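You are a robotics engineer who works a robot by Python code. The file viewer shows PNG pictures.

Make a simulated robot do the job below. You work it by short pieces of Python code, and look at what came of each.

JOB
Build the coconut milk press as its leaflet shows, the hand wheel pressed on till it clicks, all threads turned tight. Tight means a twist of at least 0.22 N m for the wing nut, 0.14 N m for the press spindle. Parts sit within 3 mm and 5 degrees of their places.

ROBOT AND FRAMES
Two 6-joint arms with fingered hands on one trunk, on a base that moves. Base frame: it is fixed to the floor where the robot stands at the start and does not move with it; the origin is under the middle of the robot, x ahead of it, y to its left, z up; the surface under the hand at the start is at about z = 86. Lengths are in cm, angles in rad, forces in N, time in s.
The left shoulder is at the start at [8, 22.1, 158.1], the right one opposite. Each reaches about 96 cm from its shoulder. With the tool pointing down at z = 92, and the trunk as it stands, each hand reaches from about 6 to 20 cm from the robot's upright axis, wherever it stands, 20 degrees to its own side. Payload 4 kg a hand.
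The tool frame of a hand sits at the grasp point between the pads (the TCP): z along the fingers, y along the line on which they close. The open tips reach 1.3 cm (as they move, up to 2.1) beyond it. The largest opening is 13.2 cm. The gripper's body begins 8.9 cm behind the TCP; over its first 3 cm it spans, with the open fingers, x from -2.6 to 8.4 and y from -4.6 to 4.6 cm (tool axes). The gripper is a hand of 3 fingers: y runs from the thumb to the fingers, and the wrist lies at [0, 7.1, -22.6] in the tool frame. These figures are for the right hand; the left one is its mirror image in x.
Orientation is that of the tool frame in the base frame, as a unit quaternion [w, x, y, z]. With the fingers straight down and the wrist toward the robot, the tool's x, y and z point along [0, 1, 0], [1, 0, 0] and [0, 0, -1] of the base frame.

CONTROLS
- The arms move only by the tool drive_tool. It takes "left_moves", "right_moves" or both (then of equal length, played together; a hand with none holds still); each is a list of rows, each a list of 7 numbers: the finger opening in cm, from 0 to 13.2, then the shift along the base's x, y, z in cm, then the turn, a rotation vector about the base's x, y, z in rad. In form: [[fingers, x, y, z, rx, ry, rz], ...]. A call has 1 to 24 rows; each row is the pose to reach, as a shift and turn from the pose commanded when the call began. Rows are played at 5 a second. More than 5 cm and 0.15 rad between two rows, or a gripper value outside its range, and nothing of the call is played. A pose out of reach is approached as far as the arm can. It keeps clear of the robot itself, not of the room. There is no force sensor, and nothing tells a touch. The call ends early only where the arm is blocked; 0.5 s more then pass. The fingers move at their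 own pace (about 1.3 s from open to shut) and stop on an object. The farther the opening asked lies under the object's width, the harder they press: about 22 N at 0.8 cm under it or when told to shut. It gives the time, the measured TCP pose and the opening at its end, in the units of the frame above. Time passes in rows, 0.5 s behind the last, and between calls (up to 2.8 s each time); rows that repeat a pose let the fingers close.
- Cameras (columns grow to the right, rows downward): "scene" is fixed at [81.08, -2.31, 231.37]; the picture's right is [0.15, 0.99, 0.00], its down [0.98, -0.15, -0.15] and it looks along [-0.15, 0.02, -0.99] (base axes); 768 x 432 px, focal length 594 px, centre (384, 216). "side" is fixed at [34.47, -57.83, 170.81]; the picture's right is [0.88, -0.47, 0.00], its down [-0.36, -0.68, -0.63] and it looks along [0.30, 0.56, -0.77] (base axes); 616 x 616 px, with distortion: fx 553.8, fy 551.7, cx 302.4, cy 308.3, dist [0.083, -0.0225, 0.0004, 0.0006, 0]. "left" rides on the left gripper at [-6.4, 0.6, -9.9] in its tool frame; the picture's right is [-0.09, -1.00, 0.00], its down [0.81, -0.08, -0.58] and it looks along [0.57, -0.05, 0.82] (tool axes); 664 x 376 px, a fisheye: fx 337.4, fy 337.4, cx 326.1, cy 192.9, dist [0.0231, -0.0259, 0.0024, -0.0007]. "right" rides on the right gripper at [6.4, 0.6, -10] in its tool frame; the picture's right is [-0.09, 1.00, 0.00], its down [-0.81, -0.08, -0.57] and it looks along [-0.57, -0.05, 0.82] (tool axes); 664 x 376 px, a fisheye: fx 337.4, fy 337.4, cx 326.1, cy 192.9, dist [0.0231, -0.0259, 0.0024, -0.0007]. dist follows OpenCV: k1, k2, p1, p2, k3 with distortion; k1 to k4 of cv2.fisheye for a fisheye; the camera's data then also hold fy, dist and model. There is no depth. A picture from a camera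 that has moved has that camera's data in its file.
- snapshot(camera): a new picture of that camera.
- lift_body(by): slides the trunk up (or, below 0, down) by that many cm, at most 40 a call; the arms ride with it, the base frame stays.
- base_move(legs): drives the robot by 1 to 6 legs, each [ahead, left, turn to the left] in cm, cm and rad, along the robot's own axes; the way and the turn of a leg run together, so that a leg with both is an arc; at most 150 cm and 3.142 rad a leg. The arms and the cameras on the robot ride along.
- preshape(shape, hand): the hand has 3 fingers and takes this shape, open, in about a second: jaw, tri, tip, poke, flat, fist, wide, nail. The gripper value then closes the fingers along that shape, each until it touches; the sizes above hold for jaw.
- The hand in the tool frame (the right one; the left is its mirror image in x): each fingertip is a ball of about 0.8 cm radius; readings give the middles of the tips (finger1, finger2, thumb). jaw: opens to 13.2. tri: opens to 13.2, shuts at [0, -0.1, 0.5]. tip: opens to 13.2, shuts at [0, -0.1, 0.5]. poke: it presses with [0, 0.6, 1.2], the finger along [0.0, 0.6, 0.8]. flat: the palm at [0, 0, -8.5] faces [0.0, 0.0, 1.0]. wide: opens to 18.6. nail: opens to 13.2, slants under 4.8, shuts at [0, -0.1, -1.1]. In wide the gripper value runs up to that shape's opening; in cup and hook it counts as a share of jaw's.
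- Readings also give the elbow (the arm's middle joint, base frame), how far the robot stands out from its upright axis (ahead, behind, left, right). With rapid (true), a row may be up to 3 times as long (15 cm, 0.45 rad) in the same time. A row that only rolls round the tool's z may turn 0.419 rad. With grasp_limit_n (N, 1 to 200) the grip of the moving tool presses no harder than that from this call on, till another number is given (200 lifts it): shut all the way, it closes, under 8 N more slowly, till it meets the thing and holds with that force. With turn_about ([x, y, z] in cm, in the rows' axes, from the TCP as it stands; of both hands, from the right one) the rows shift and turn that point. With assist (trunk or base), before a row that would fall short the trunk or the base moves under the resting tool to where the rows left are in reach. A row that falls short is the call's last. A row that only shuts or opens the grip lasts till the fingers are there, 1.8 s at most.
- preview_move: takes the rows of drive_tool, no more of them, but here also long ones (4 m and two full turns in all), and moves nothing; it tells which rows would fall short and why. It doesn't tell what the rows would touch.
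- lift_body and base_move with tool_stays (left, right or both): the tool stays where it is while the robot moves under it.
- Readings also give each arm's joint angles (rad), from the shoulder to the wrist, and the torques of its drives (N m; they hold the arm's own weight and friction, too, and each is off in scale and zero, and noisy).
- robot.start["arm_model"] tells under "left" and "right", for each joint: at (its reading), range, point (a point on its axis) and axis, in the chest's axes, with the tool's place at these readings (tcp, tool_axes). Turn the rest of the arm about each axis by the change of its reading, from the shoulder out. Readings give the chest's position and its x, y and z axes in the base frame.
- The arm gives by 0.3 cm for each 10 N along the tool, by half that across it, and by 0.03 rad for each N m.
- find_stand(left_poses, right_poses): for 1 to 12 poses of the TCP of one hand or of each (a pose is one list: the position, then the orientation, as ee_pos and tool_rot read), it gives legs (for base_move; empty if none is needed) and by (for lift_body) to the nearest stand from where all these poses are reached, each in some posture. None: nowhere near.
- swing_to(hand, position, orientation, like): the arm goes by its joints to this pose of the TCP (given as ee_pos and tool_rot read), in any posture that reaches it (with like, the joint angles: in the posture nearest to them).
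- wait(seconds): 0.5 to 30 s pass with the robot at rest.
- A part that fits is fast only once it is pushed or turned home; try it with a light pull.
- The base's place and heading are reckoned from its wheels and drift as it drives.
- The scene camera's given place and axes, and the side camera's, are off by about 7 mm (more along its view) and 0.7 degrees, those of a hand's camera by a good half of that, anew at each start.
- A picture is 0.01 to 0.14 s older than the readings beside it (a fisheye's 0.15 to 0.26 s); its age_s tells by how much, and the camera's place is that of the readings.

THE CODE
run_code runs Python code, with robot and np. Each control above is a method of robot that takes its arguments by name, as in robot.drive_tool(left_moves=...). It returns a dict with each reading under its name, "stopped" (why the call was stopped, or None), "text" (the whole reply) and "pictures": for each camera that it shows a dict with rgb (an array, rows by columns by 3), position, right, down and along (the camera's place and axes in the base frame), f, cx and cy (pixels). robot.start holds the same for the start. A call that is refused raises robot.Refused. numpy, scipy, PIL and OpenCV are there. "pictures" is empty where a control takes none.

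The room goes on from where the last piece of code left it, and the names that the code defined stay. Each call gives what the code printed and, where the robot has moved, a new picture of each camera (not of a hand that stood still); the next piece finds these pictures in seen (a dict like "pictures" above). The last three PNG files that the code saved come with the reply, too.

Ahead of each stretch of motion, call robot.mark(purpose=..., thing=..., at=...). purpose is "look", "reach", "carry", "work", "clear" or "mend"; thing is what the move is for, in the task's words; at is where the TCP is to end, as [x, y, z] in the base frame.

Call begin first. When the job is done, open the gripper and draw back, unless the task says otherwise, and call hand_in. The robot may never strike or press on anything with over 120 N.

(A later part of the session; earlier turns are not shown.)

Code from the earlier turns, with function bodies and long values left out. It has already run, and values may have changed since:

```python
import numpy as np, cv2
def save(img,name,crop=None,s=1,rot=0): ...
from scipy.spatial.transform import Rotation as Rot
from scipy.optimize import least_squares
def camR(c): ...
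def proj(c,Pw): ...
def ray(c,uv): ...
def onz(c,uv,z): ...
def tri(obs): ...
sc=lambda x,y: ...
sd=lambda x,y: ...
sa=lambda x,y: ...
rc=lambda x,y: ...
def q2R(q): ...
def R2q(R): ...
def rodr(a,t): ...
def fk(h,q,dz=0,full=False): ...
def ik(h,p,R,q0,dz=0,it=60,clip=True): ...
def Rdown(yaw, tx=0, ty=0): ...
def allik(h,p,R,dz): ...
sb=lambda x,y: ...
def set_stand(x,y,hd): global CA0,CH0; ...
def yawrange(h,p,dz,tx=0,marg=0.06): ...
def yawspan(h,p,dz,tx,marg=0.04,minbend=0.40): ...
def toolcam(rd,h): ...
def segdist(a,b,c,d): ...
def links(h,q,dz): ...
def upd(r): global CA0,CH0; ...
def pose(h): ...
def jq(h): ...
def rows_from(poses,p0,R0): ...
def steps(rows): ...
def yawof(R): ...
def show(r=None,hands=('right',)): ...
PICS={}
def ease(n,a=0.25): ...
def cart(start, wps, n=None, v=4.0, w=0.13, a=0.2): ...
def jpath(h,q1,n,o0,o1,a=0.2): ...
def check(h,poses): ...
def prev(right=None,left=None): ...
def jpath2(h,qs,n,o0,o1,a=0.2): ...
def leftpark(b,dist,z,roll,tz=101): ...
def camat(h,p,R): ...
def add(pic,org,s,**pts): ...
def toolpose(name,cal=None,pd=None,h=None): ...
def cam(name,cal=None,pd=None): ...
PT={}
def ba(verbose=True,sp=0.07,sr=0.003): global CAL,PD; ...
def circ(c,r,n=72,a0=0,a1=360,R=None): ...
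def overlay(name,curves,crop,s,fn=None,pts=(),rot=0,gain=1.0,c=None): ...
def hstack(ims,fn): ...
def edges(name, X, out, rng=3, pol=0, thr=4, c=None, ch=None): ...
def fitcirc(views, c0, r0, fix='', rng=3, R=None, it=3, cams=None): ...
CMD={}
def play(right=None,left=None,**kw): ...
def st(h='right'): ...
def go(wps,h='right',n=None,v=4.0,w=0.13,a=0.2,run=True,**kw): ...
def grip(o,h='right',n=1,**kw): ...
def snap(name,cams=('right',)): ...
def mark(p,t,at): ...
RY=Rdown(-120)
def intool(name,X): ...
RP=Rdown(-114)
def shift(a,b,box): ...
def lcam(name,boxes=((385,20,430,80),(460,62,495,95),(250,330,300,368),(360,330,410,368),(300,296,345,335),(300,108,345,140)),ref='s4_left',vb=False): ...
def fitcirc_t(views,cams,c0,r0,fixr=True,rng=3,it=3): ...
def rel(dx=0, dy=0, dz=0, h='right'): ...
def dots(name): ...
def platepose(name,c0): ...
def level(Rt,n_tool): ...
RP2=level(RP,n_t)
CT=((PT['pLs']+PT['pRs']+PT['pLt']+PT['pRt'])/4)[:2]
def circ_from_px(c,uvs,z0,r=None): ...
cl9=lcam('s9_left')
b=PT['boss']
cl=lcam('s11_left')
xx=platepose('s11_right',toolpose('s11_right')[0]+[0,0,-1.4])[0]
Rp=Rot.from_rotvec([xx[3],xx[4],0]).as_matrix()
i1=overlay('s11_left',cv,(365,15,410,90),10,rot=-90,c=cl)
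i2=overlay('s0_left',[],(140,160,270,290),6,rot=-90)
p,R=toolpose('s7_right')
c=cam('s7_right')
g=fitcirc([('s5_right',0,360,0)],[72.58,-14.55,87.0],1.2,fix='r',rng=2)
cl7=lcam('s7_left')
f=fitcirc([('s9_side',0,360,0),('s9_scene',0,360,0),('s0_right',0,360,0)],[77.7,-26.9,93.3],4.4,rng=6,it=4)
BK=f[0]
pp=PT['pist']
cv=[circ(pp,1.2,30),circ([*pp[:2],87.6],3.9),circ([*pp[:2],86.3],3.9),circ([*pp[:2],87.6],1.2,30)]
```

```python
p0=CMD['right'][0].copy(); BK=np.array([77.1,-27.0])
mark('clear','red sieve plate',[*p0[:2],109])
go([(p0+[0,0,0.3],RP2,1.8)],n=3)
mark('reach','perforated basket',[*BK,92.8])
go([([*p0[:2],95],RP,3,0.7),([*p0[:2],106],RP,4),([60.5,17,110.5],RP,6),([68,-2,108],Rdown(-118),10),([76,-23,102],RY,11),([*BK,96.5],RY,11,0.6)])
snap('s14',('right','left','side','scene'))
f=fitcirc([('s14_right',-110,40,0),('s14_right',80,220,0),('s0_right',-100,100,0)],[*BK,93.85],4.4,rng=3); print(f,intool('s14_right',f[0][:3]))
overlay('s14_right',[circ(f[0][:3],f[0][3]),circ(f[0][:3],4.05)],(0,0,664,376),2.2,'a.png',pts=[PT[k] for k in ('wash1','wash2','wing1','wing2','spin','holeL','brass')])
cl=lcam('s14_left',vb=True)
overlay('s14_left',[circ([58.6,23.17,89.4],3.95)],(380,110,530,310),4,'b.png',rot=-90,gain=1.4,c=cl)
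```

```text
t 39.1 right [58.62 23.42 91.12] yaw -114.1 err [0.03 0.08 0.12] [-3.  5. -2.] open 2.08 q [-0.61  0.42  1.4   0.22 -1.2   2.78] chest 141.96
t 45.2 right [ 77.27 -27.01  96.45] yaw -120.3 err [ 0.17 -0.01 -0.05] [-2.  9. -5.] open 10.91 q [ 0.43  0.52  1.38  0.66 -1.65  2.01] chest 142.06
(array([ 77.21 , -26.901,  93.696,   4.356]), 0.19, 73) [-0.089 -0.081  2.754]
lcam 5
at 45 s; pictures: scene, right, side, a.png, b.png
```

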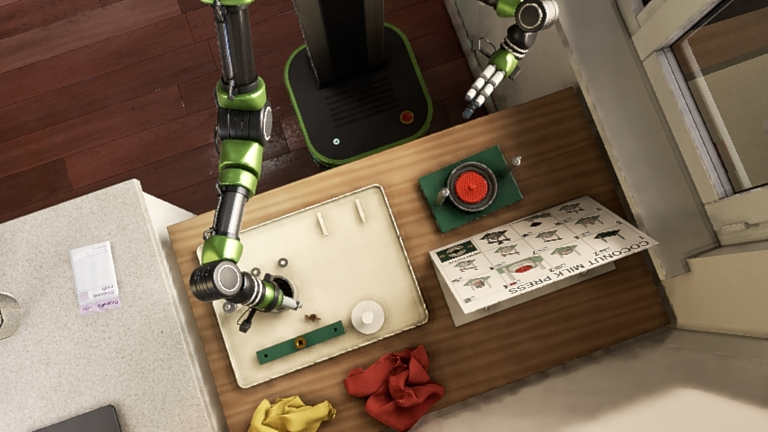

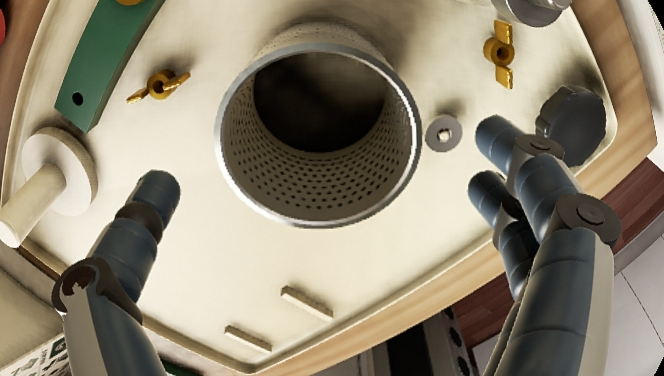

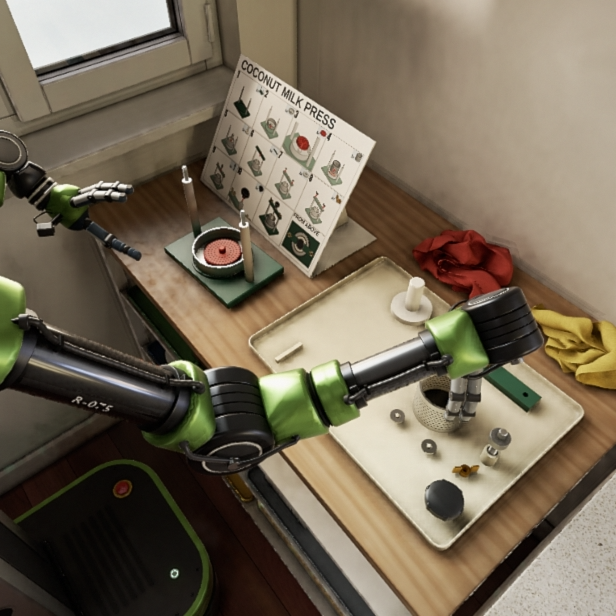

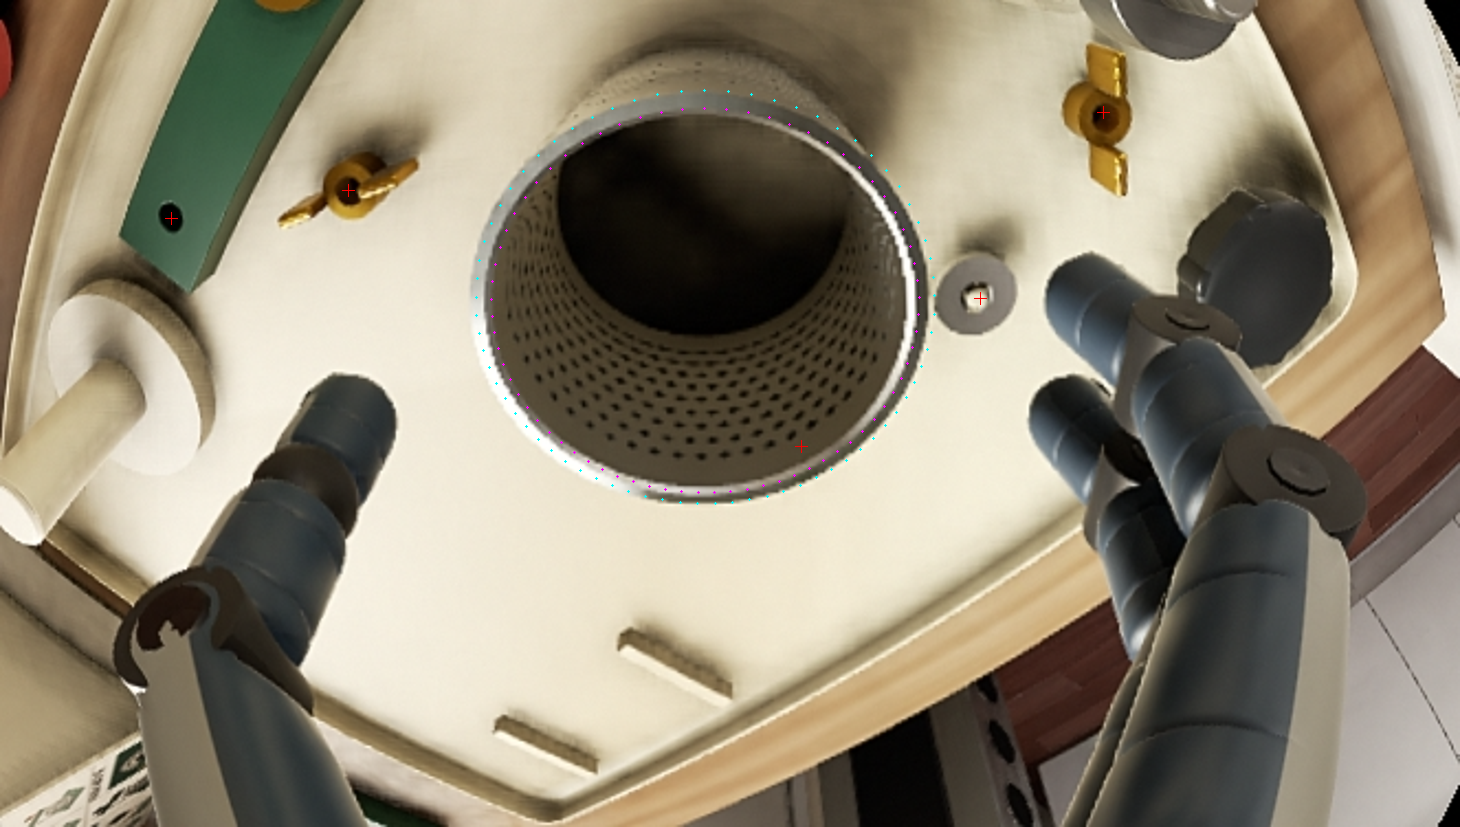

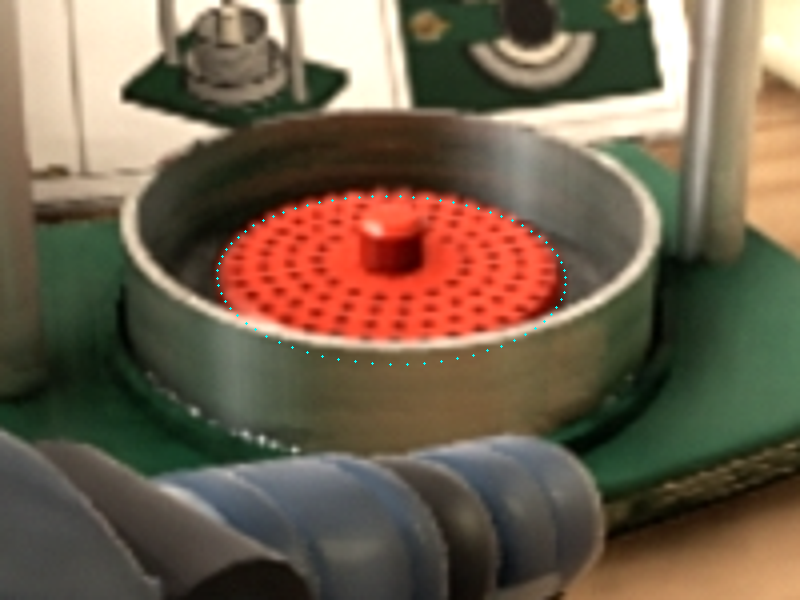

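```python
add('s14_right',(0,0),2.2,holeL=(171,217),wash1=(976,297),wing1=(1105,118),wing2=(350,192),w1f=(623,645),w1n=(729,695),w2f=(499,730),w2n=(595,771),pist=(17,514))
mark('reach','perforated basket',rel(-0.08,-0.1,-3.9))
go([(rel(-0.08,-0.1,-3.9),RY,10.2)],v=1.5)
grip(7.5,n=2,grasp_limit_n=16)
mark('carry','perforated basket',[*CT,94.8])
go([(rel(dz=5),RY,7.5)],v=2.0)
snap('s15',('right','side'))
s=ba(sp=0.14,sr=0.003,verbose=True)
p,R=toolpose('s15_right')
f=fitcirc_t([('s15_right',-110,30,0),('s15_right',90,210,0)],[cam('s15_right')]*2,p+[0,0,1.1],4.36,rng=6); print(f[0],f[2:],intool('s15_right',f[0][:3]))
overlay('s15_right',[circ(f[0][:3],f[0][3],R=f[1]),circ(f[0][:3]-f[1][:,2]*7.45,4.05,R=f[1]),circ(f[0][:3]-f[1][:,2]*7.45,4.36,R=f[1])],(130,0,530,330),3.2,'a.png',gain=1.3)
```

```text
t 46.5 right [ 77.29 -26.92  92.59] yaw -120.3 err [ 0.21 -0.05 -0.01] [-2.  9. -5.] open 10.29 q [ 0.42  0.5   1.3   0.66 -1.57  1.95] chest 142.06
t 48.3 right [ 77.28 -26.92  92.56] yaw -120.1 err [ 0.2  -0.05 -0.04] [-2.  7. -2.] open 8.05 q [ 0.42  0.5   1.3   0.66 -1.57  1.95] chest 142.06
tips [[1.12, 4.79, 0.51], [-1.17, 4.9, 0.55], [-0.12, -5.04, 0.45]]
t 49.7 right [ 77.22 -26.87  97.45] yaw -120.2 err [ 0.14  0.   -0.15] [-2.  7. -3.] open 8.03 q [ 0.42  0.53  1.41  0.66 -1.67  2.03] chest 142.06
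rms 0.38 {('s0_scene', 'w1f'): [1.4, 0.6], ('s14_right', 'w1n'): [-0.0, 1.8], ('s4_right', 'faTR'): [0.1, 1.5], ('s4_right', 'Rtip2'): [-1.3, 1.4], ('s4_scene', 'Ltip1'): [-0.6, 1.3]}
scene [ 0.36  -0.258  1.02 ] [-12.899   4.067   2.995]
side [-0.676  0.173  0.52 ] [4.939 5.65  3.9  ]
left [ 0.399 -0.319 -0.074] [-1.49  -0.698  1.209]
right [-0.252 -0.015  0.223] [11.005  5.203 -3.23 ]
pre [-0.052  0.047 -0.001] []
[ 77.163 -26.877  98.478   4.36   -0.032   0.072] (0.42, 36) [-0.05   0.04  -1.028]
at 50 s; pictures: scene, right, side, a.png
```

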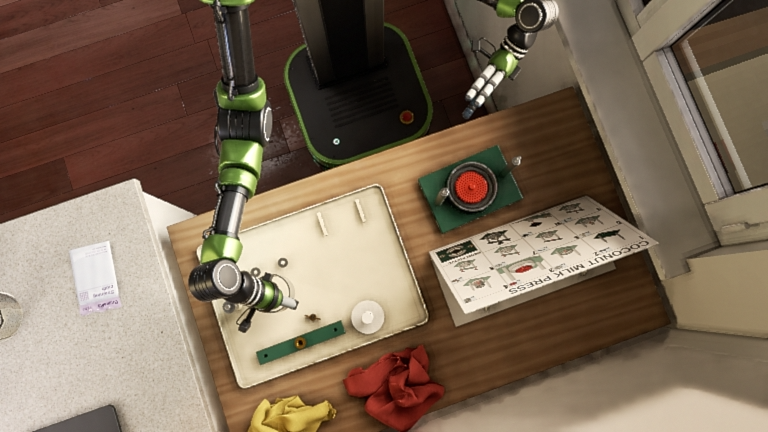

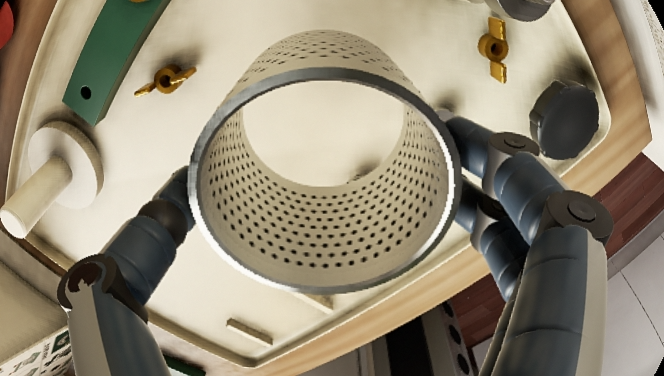

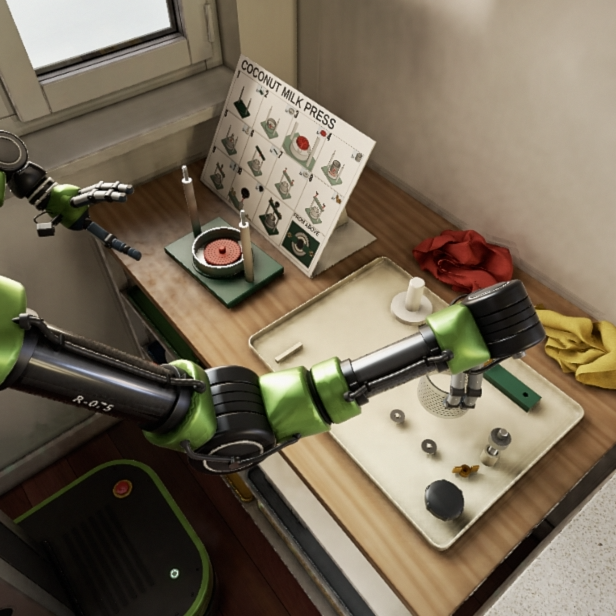

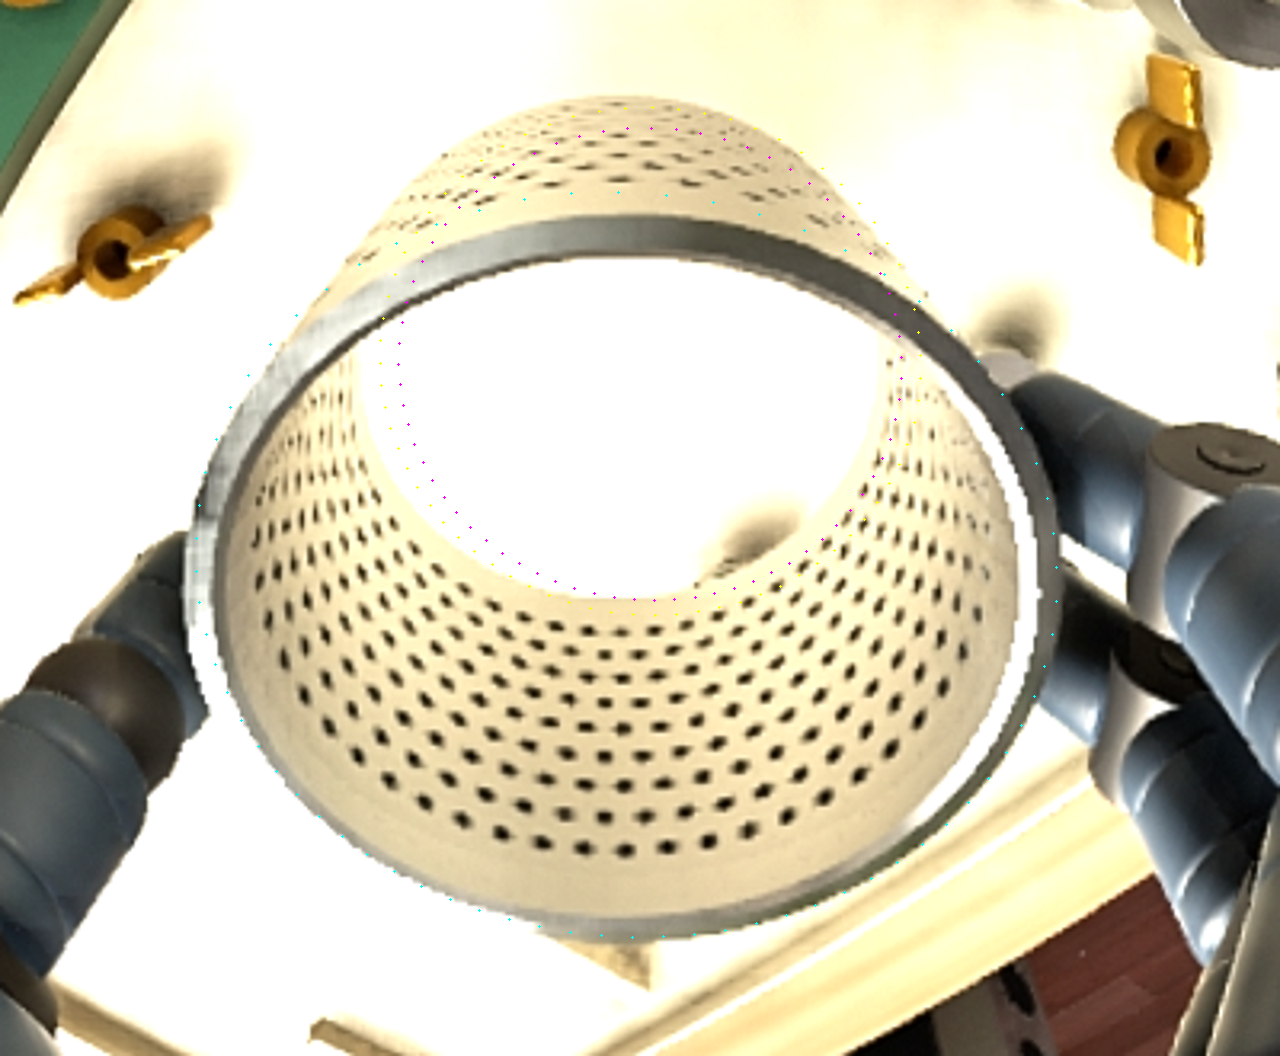

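```python
def Rt(x): return Rot.from_rotvec([x[3],x[4],0]).as_matrix()
def fitaxis(items,x0,free=(0,1,2,3,4),rng=3,it=3,thr=4,prior=None):
    # x: centre, tilt, then sizes. items: (picture, camera, h(x), r(x), a0, a1, polarity)
    x=np.array(x0,float); free=list(free); x00=x.copy()
    def C(x,h,r,n,a0,a1,k=1): R=Rt(x); return circ(x[:3]+R[:,2]*h(x),r(x)*k,n,a0,a1,R)
    for k in range(it):
        E=[]
        for nm,c,h,r,a0,a1,pol in items:
            n=max(8,int((a1-a0)/4)); e=edges(nm,C(x,h,r,n,a0,a1),C(x,h,r,n,a0,a1,1.05),rng if k==0 else min(rng,2),pol,thr,c=c)
            if e: E.append((c,h,r,n,a0,a1,[q[0] for q in e],np.array([q[1] for q in e]),np.array([q[2] for q in e])))
        def f(y):
            z=x.copy(); z[free]=y
            o=[((proj(c,C(z,h,r,n,a0,a1)[ii])-uv)*nn).sum(1) for c,h,r,n,a0,a1,ii,uv,nn in E]
            if prior: o.append(np.array([(z[i]-x00[i])/sg*0.4 for i,sg in prior.items()]))
            return np.concatenate(o)
        s=least_squares(f,x[free],loss='cauchy',f_scale=0.5); x[free]=s.x
    return x,round(float(np.median(np.abs(s.fun))),2),[len(e[6]) for e in E]
K=lambda v:(lambda x:v)
X_=lambda i,s=1:(lambda x:s*x[i])
c=cam('s15_right'); c14=cam('s14_right')
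f14=fitaxis([('s14_right',c14,K(0),X_(5),0,360,0),('s14_right',c14,X_(7,-1),X_(6),90,220,0),('s14_right',c14,X_(7,-1),X_(5),-70,10,0)],[77.2,-26.9,93.7,0,0,4.36,4.08,7.45],free=(0,1,2,6,7)); print(f14)
items=lambda nm,c:[(nm,c,K(0),X_(5),-110,20,0),(nm,c,K(0),X_(5),90,220,0),(nm,c,X_(7,-1),X_(6),80,220,0),(nm,c,X_(7,-1),X_(5),-70,10,0)]
f=fitaxis(items('s15_right',c),[77.17,-26.88,98.55,0,0,*f14[0][5:]],rng=4); print(f); x=f[0]
print('top',intool('s15_right',x[:3]),'bottom',intool('s15_right',x[:3]-Rt(x)[:,2]*x[7]))
overlay('s15_right',[circ(x[:3],x[5],R=Rt(x)),circ(x[:3]-Rt(x)[:,2]*x[7],x[6],R=Rt(x)),circ(x[:3]-Rt(x)[:,2]*x[7],x[5],R=Rt(x))],(170,10,490,310),3,'a.png',gain=0.9)
```

```text
(array([ 77.233, -26.876,  93.885,   0.   ,   0.   ,   4.36 ,   3.943,   7.004]), 0.19, [87, 32, 17])
(array([ 77.209, -26.941,  98.688,   0.008,   0.012,   4.36 ,   3.943,   7.004]), 0.23, [10, 2, 35, 19])
top [ 0.02   0.074 -1.238] bottom [-0.044  0.029  5.766]
at 50 s; pictures: a.png
```

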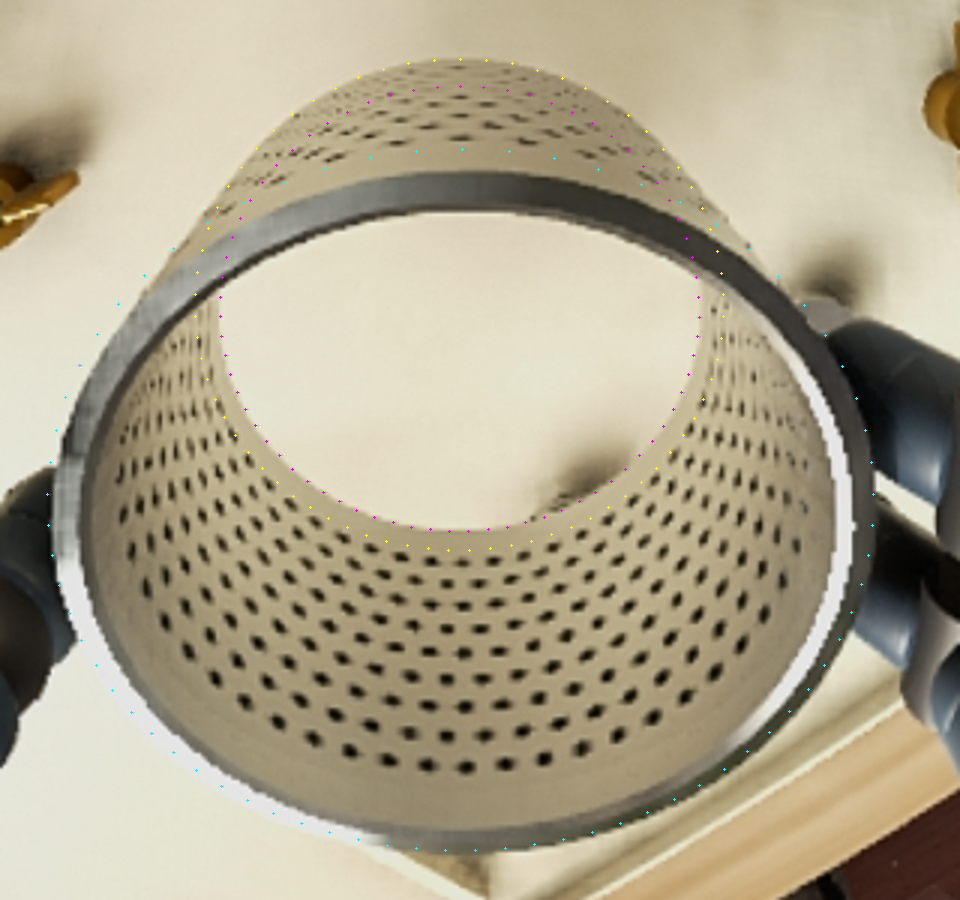

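```python
def fitpx(groups,x0,free,prior=None):
    # groups: (camera, pixels, h(x), r(x)[, shift]) ; residual: radial miss in the circle's plane
    x=np.array(x0,float); free=list(free); x00=x.copy(); Ds=[ray(g[0],g[1]) for g in groups]
    def f(y):
        z=x.copy(); z[free]=y; n=Rt(z)[:,2]; o=[]
        for g,d in zip(groups,Ds):
            c0=z[:3]+n*g[2](z); t=((c0-g[0]['position'])@n)/(d@n); o.append(np.linalg.norm(g[0]['position']+d*t[:,None]-c0,axis=1)-g[3](z))
        if prior: o.append(np.array([(z[i]-x00[i])/sg*0.03 for i,sg in prior.items()]))
        return np.concatenate(o)
    s=least_squares(f,x[free],loss='soft_l1',f_scale=0.04); x[free]=s.x; return x,np.abs(s.fun).mean().round(3)
top=np.array([(628,214),(480,240),(330,322),(225,440),(184,570),(200,700),(290,820),(450,910),(640,941),(830,900),(980,790),(1055,640),(1058,540),(1005,410),(900,300),(770,235)])/3.2+[130,0]
for r in (4.2,4.3,4.4):
    x=fitpx([(c,top,K(0),K(r))],[77.2,-26.9,98.6,0,0],(0,1,2,3,4)); 
    x=fitaxis([('s15_right',c,K(0),K(r),-100,20,0),('s15_right',c,K(0),K(r),90,220,0)],x[0],rng=2); print(r,x,intool('s15_right',x[0][:3]))
    y=fitaxis([('s14_right',c14,K(0),K(r),0,360,0)],[77.2,-26.9,93.8+(4.36-r)*3,0,0],rng=2); print('   s14',y)
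print(toolpose('s14_right')[0],PICS['s14_right']['tp'])
```

```text
4.2 (array([ 77.256, -27.036,  99.075,   0.004,  -0.017]), 0.16, [29, 28]) [ 0.107  0.134 -1.625]
   s14 (array([ 77.186, -26.893,  94.313,  -0.026,  -0.068]), 0.26, [68])
4.3 (array([ 77.137, -26.954,  98.885,   0.004,  -0.017]), 0.16, [29, 28]) [-0.037  0.122 -1.434]
   s14 (array([ 77.302, -26.94 ,  94.07 ,   0.005,  -0.008]), 0.17, [87])
4.4 (array([ 77.018, -26.871,  98.695,   0.004,  -0.017]), 0.16, [29, 28]) [-0.18   0.11  -1.243]
   s14 (array([ 77.185, -26.851,  93.787,   0.005,  -0.008]), 0.16, [87])
[ 77.271 -27.106  96.632] [ 77.27 -27.01  96.45]
at 50 s; pictures: none, as the robot has not moved
```

```python
T=np.array([58.57,23.14])-[0.1,0.16]; RP=Rdown(-112)
mark('carry','perforated basket',[*T,94.6])
ps=go([([75.5,-23,105],RY,7.5),([66,-2,113],Rdown(-116),7.5),([57.5,15,115],RP,7.5),([*T,112.5],RP,7.5),([*T,104],RP,7.5,0.8),([*T,97.0],RP,7.5,0.6)],run=False)
print(len(ps),check('right',ps),min(max(np.linalg.norm(p[:2]-PT['pRt'][:2])-4.4-0.9,p[2]-6.3-105.9) for p,R,o in ps))
r=play(ps); st()
snap('s16',('right','left','side'))
p,R=toolpose('s16_right'); ct=p+R@np.array([-0.14,0.11,-1.3]); cb=p+R@np.array([-0.04,0.04,6.2]); print(ct,cb)
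cl=lcam('s16_left',vb=True)
cv=[circ(ct,4.37),circ(cb,4.37),circ([58.57,23.14,89.4],3.93)]
overlay('s16_right',cv,(70,0,610,340),2.5,'a.png',gain=1.3,pts=[PT['bNL'],PT['bNR'],PT['bFL']])
overlay('s16_left',cv,(300,110,530,310),5,'b.png',rot=-90,gain=1.3,c=cl)
```

```text
26 ('err 0.01 margin 0.07', array([-0.601,  0.416,  1.575,  0.257, -1.342,  2.773])) 1.6173023357747525
t 56.7 right [58.55 23.17 96.88] yaw -112.0 err [ 0.08  0.19 -0.12] [-3.  5. -1.] open 8.05 q [-0.6   0.42  1.57  0.26 -1.34  2.77] chest 142.09
[58.385 23.125 98.181] [58.469 23.128 90.68 ]
lcam 4
at 57 s; pictures: scene, right, side, a.png, b.png
```

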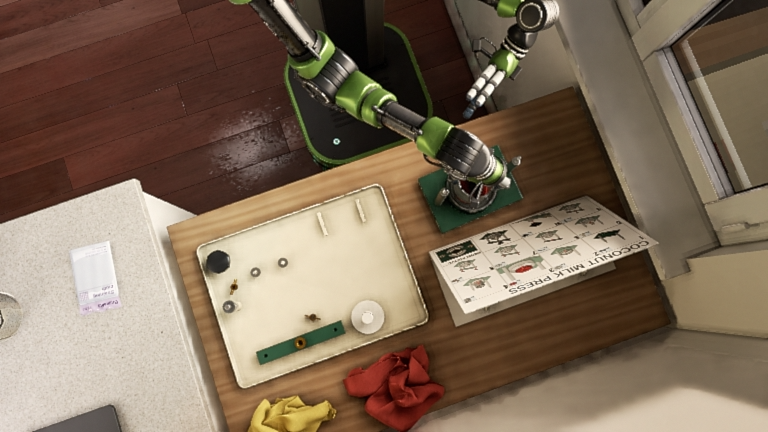

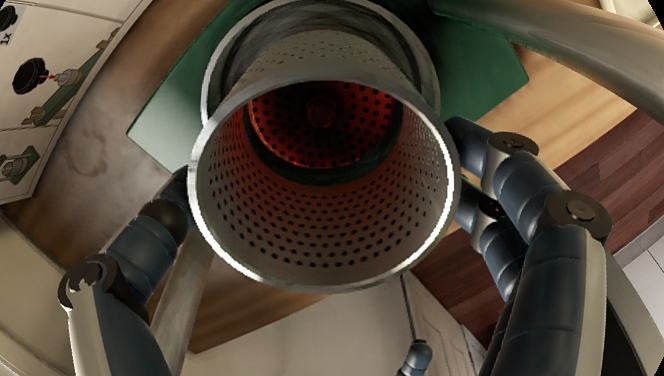

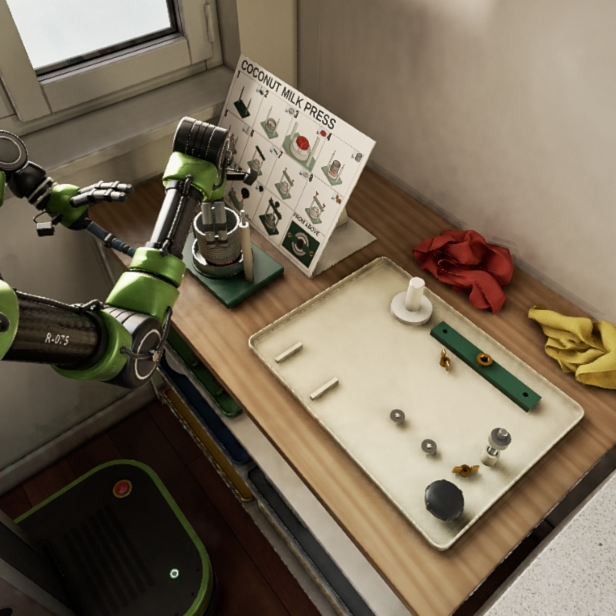

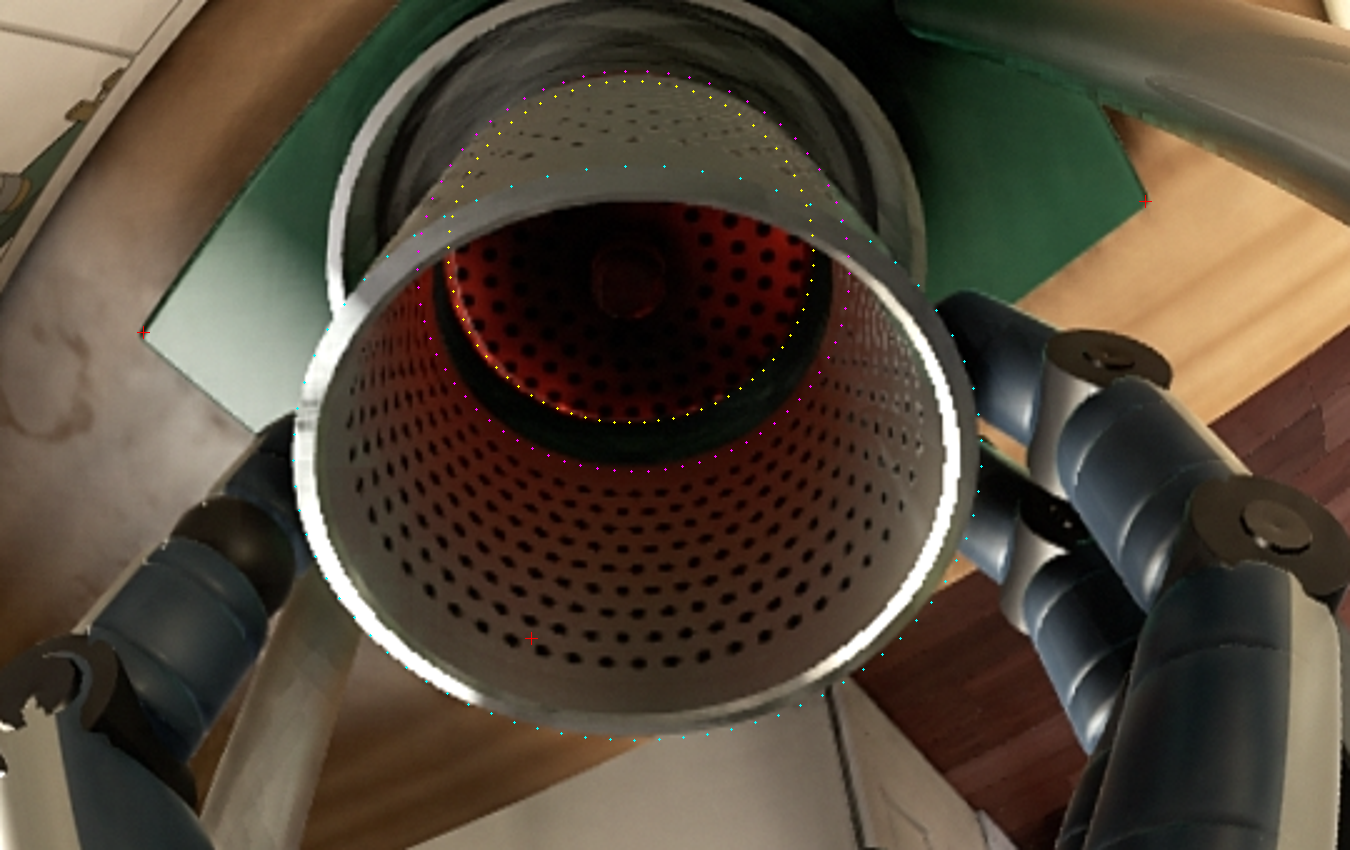

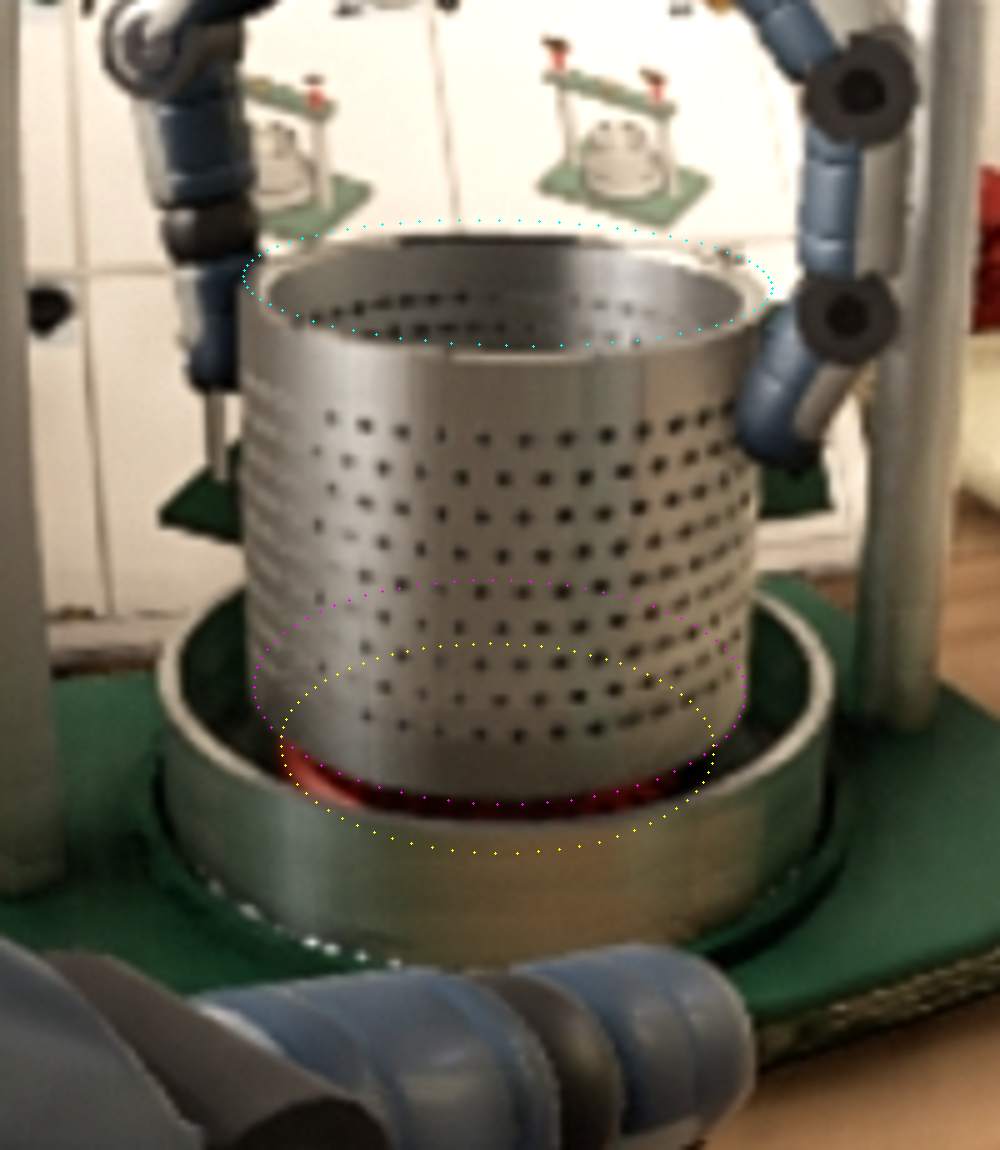

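```python
cr=cam('s16_right')
f=fitaxis([('s16_right',cr,K(0),X_(5),-100,20,0),('s16_right',cr,K(0),X_(5),90,220,0),('s16_right',cr,X_(7,-1),X_(6),90,220,0),('s16_right',cr,X_(7,-1),X_(5),-60,10,0),('s16_left',cl,X_(7,-1),X_(5),130,210,0),('s16_left',cl,K(0),X_(5),-70,70,0)],[58.35,23.17,98.0,0.004,-0.017,4.42,4.08,7.3],free=(0,1,2,3,4,5,6,7),rng=2.5); print(f); x=f[0]
cb=x[:3]-Rt(x)[:,2]*x[7]; print('bottom',cb)
g=fitaxis([('s16_right',cr,K(0),K(3.9),60,250,0)],[58.57,23.14,89.4,0,0],free=(0,1),rng=2); print('plate',g)
```

```text
(array([58.218, 23.23 , 97.894, -0.   , -0.016,  4.511,  3.912,  6.885]), 0.23, [17, 28, 32, 15, 19, 30])
bottom [58.327 23.228 91.01 ]
plate (array([58.596, 23.238, 89.4  ,  0.   ,  0.   ]), 0.21, [29])
at 57 s; pictures: none, as the robot has not moved
```

```python
p0=CMD['right'][0]+[0.17,0.0,0]
go([(p0-[0,0,0.7],RP,7.5),(p0-[0,0,2.4],RP,7.5,0.7)],v=0.6)
snap('s17',('right','left'))
cl=lcam('s17_left',vb=True); cr=cam('s17_right')
f=fitaxis([('s17_right',cr,K(0),X_(5),-100,20,0),('s17_right',cr,K(0),X_(5),90,220,0),('s17_left',cl,K(0),X_(5),-70,70,0)],[58.45,23.2,95.65,0,0,4.45],free=(0,1,2,3,4,5),rng=4); print(f); x=f[0]
overlay('s17_left',[circ([58.57,23.16,95.65],4.45)],(330,110,530,310),4,'b.png',rot=-90,gain=1.3,c=cl)
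overlay('s17_right',[],(170,10,490,310),3,'a.png',gain=2)
```

```text
t 58.3 right [58.77 23.12 94.53] yaw -112.0 err [ 0.13  0.14 -0.07] [-3.  5. -1.] open 8.05 q [-0.6   0.41  1.51  0.26 -1.28  2.75] chest 142.09
lcam 4
(array([58.543, 23.124, 95.696,  0.003, -0.016,  4.427]), 0.16, [17, 32, 26])
at 58 s; pictures: scene, right, side, b.png, a.png
```

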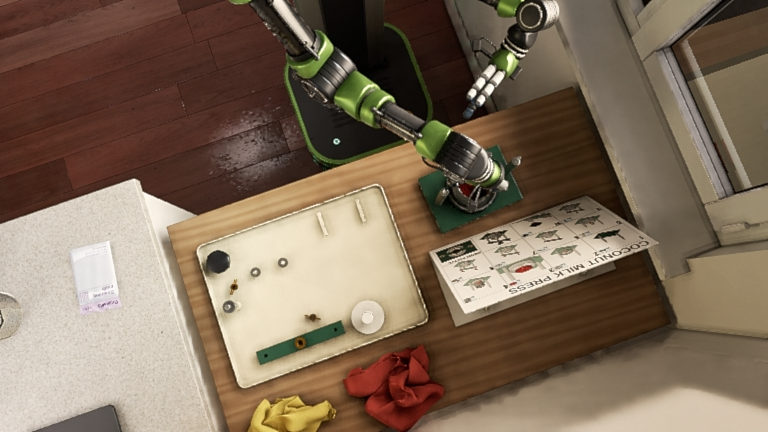

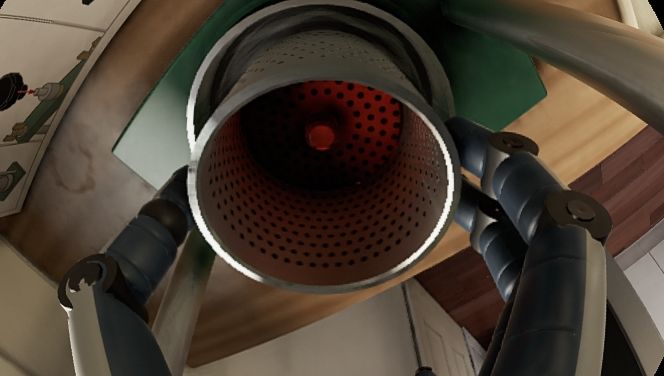

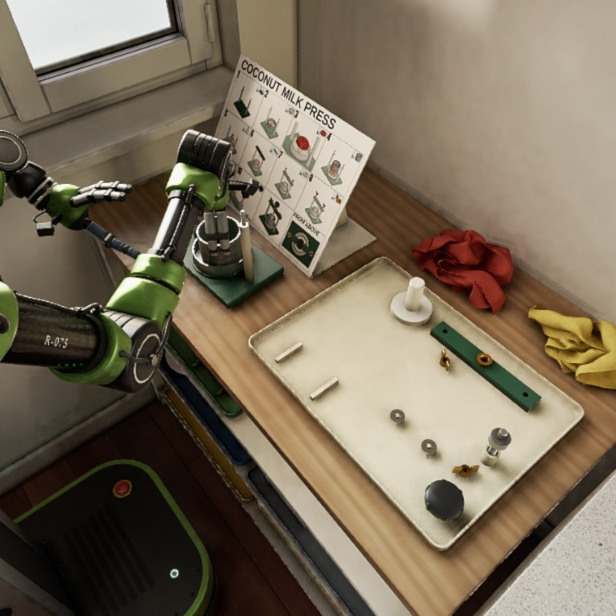

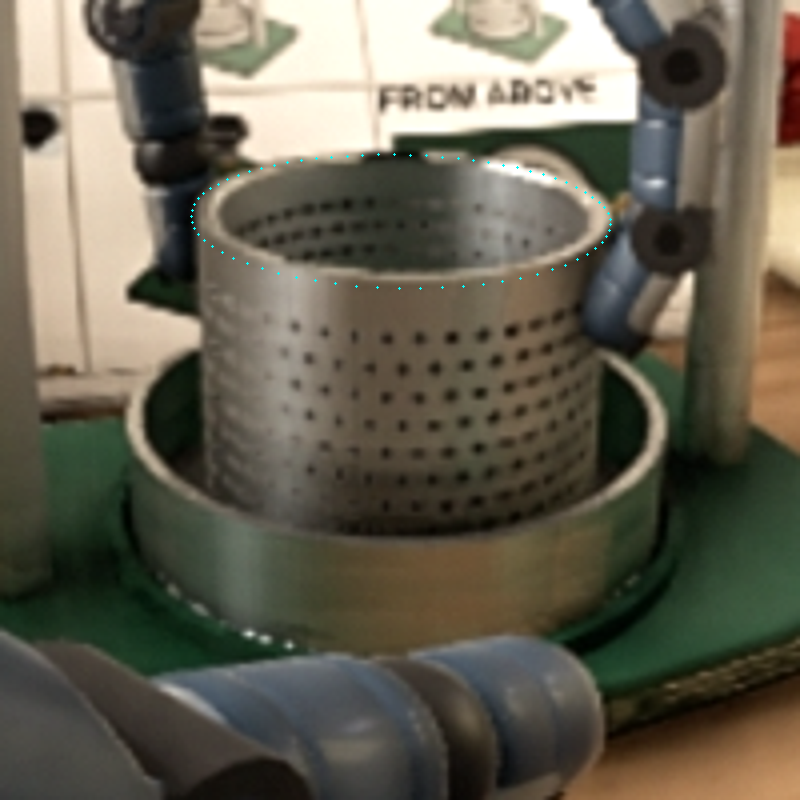

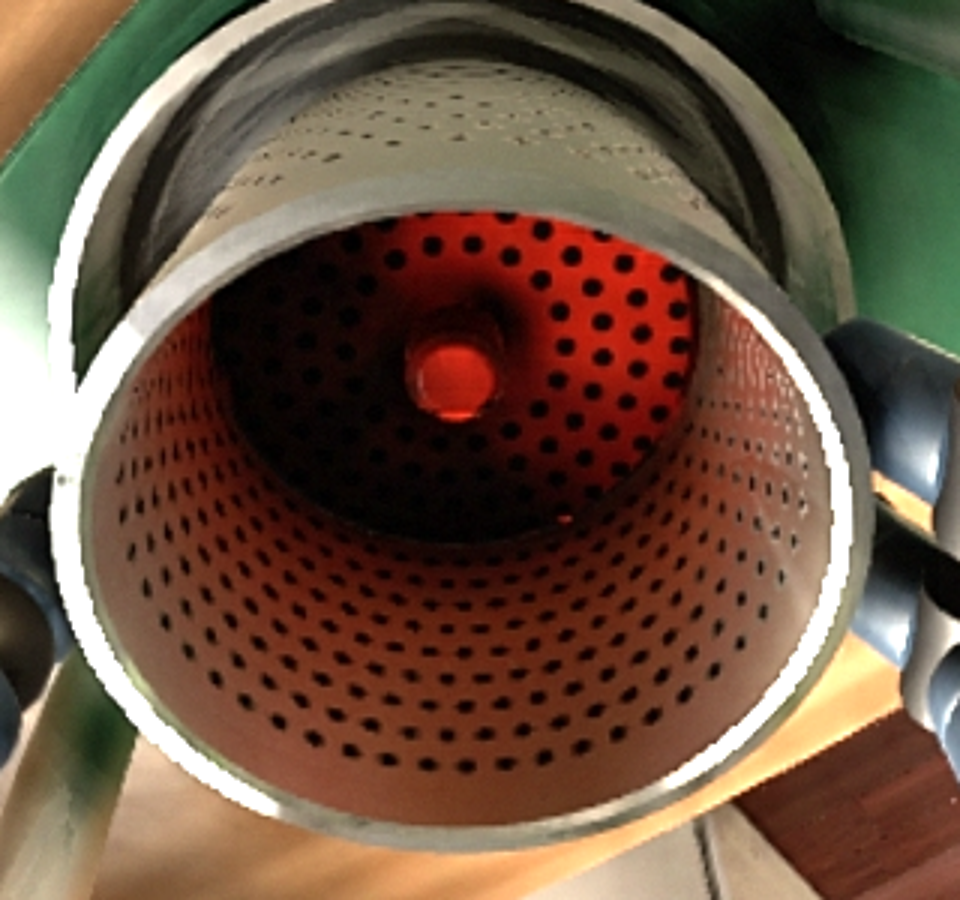

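```python
p0=CMD['right'][0].copy(); PS=PT['pist'][:2].copy()
mark('clear','perforated basket',[*p0[:2],109])
go([(p0-[0,0,0.05],RP,10.3)],n=3)
mark('reach','press piston',[*PS,94.3])
go([([*p0[:2],99],RP,10.3,0.7),([*p0[:2],106],RP,8),([61,17,110.5],RP,6),([72,2,108],Rdown(-117),5.5),([84,-5.8,102],RY,5.5),([*PS,97.6],RY,5.5,0.6)])
snap('s18',('right','left','side','scene'))
cv=[circ(PT['pist'],1.35,30),circ([*PS,87.7],3.95)]
overlay('s18_right',cv,(0,0,664,376),2.2,'a.png',pts=[PT[k] for k in ('wash1','wash2','wing1','wing2','spin','holeL','brass')],gain=0.9)
cl=lcam('s18_left',vb=True)
f=fitaxis([('s18_left',cl,K(0),K(4.43),-90,90,0),('s18_side',cam('s18_side'),K(0),K(4.43),-20,200,0),('s18_scene',cam('s18_scene'),K(0),K(4.43),0,360,0)],[58.55,23.15,95.65,0,0],free=(0,1,2),rng=2); print('basket',f)
overlay('s18_left',[circ([58.57,23.16,95.65],4.43)],(330,110,530,310),4,'b.png',rot=-90,gain=1.3,c=cl)
```

```text
t 59.8 right [58.77 23.01 94.37] yaw -112.0 err [ 0.13  0.03 -0.18] [-3.  5. -1.] open 10.29 q [-0.6   0.4   1.51  0.26 -1.27  2.75] chest 142.09
t 64.9 right [85.81 -6.54 97.63] yaw -120.1 err [0.13 0.01 0.03] [-0.  6. -2.] open 5.49 q [ 0.07  0.76  1.    0.55 -1.34  2.21] chest 142.01
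lcam 5
basket (array([58.47 , 23.134, 95.601,  0.   ,  0.   ]), 0.26, [36, 18, 38])
at 65 s; pictures: scene, right, side, a.png, b.png
```

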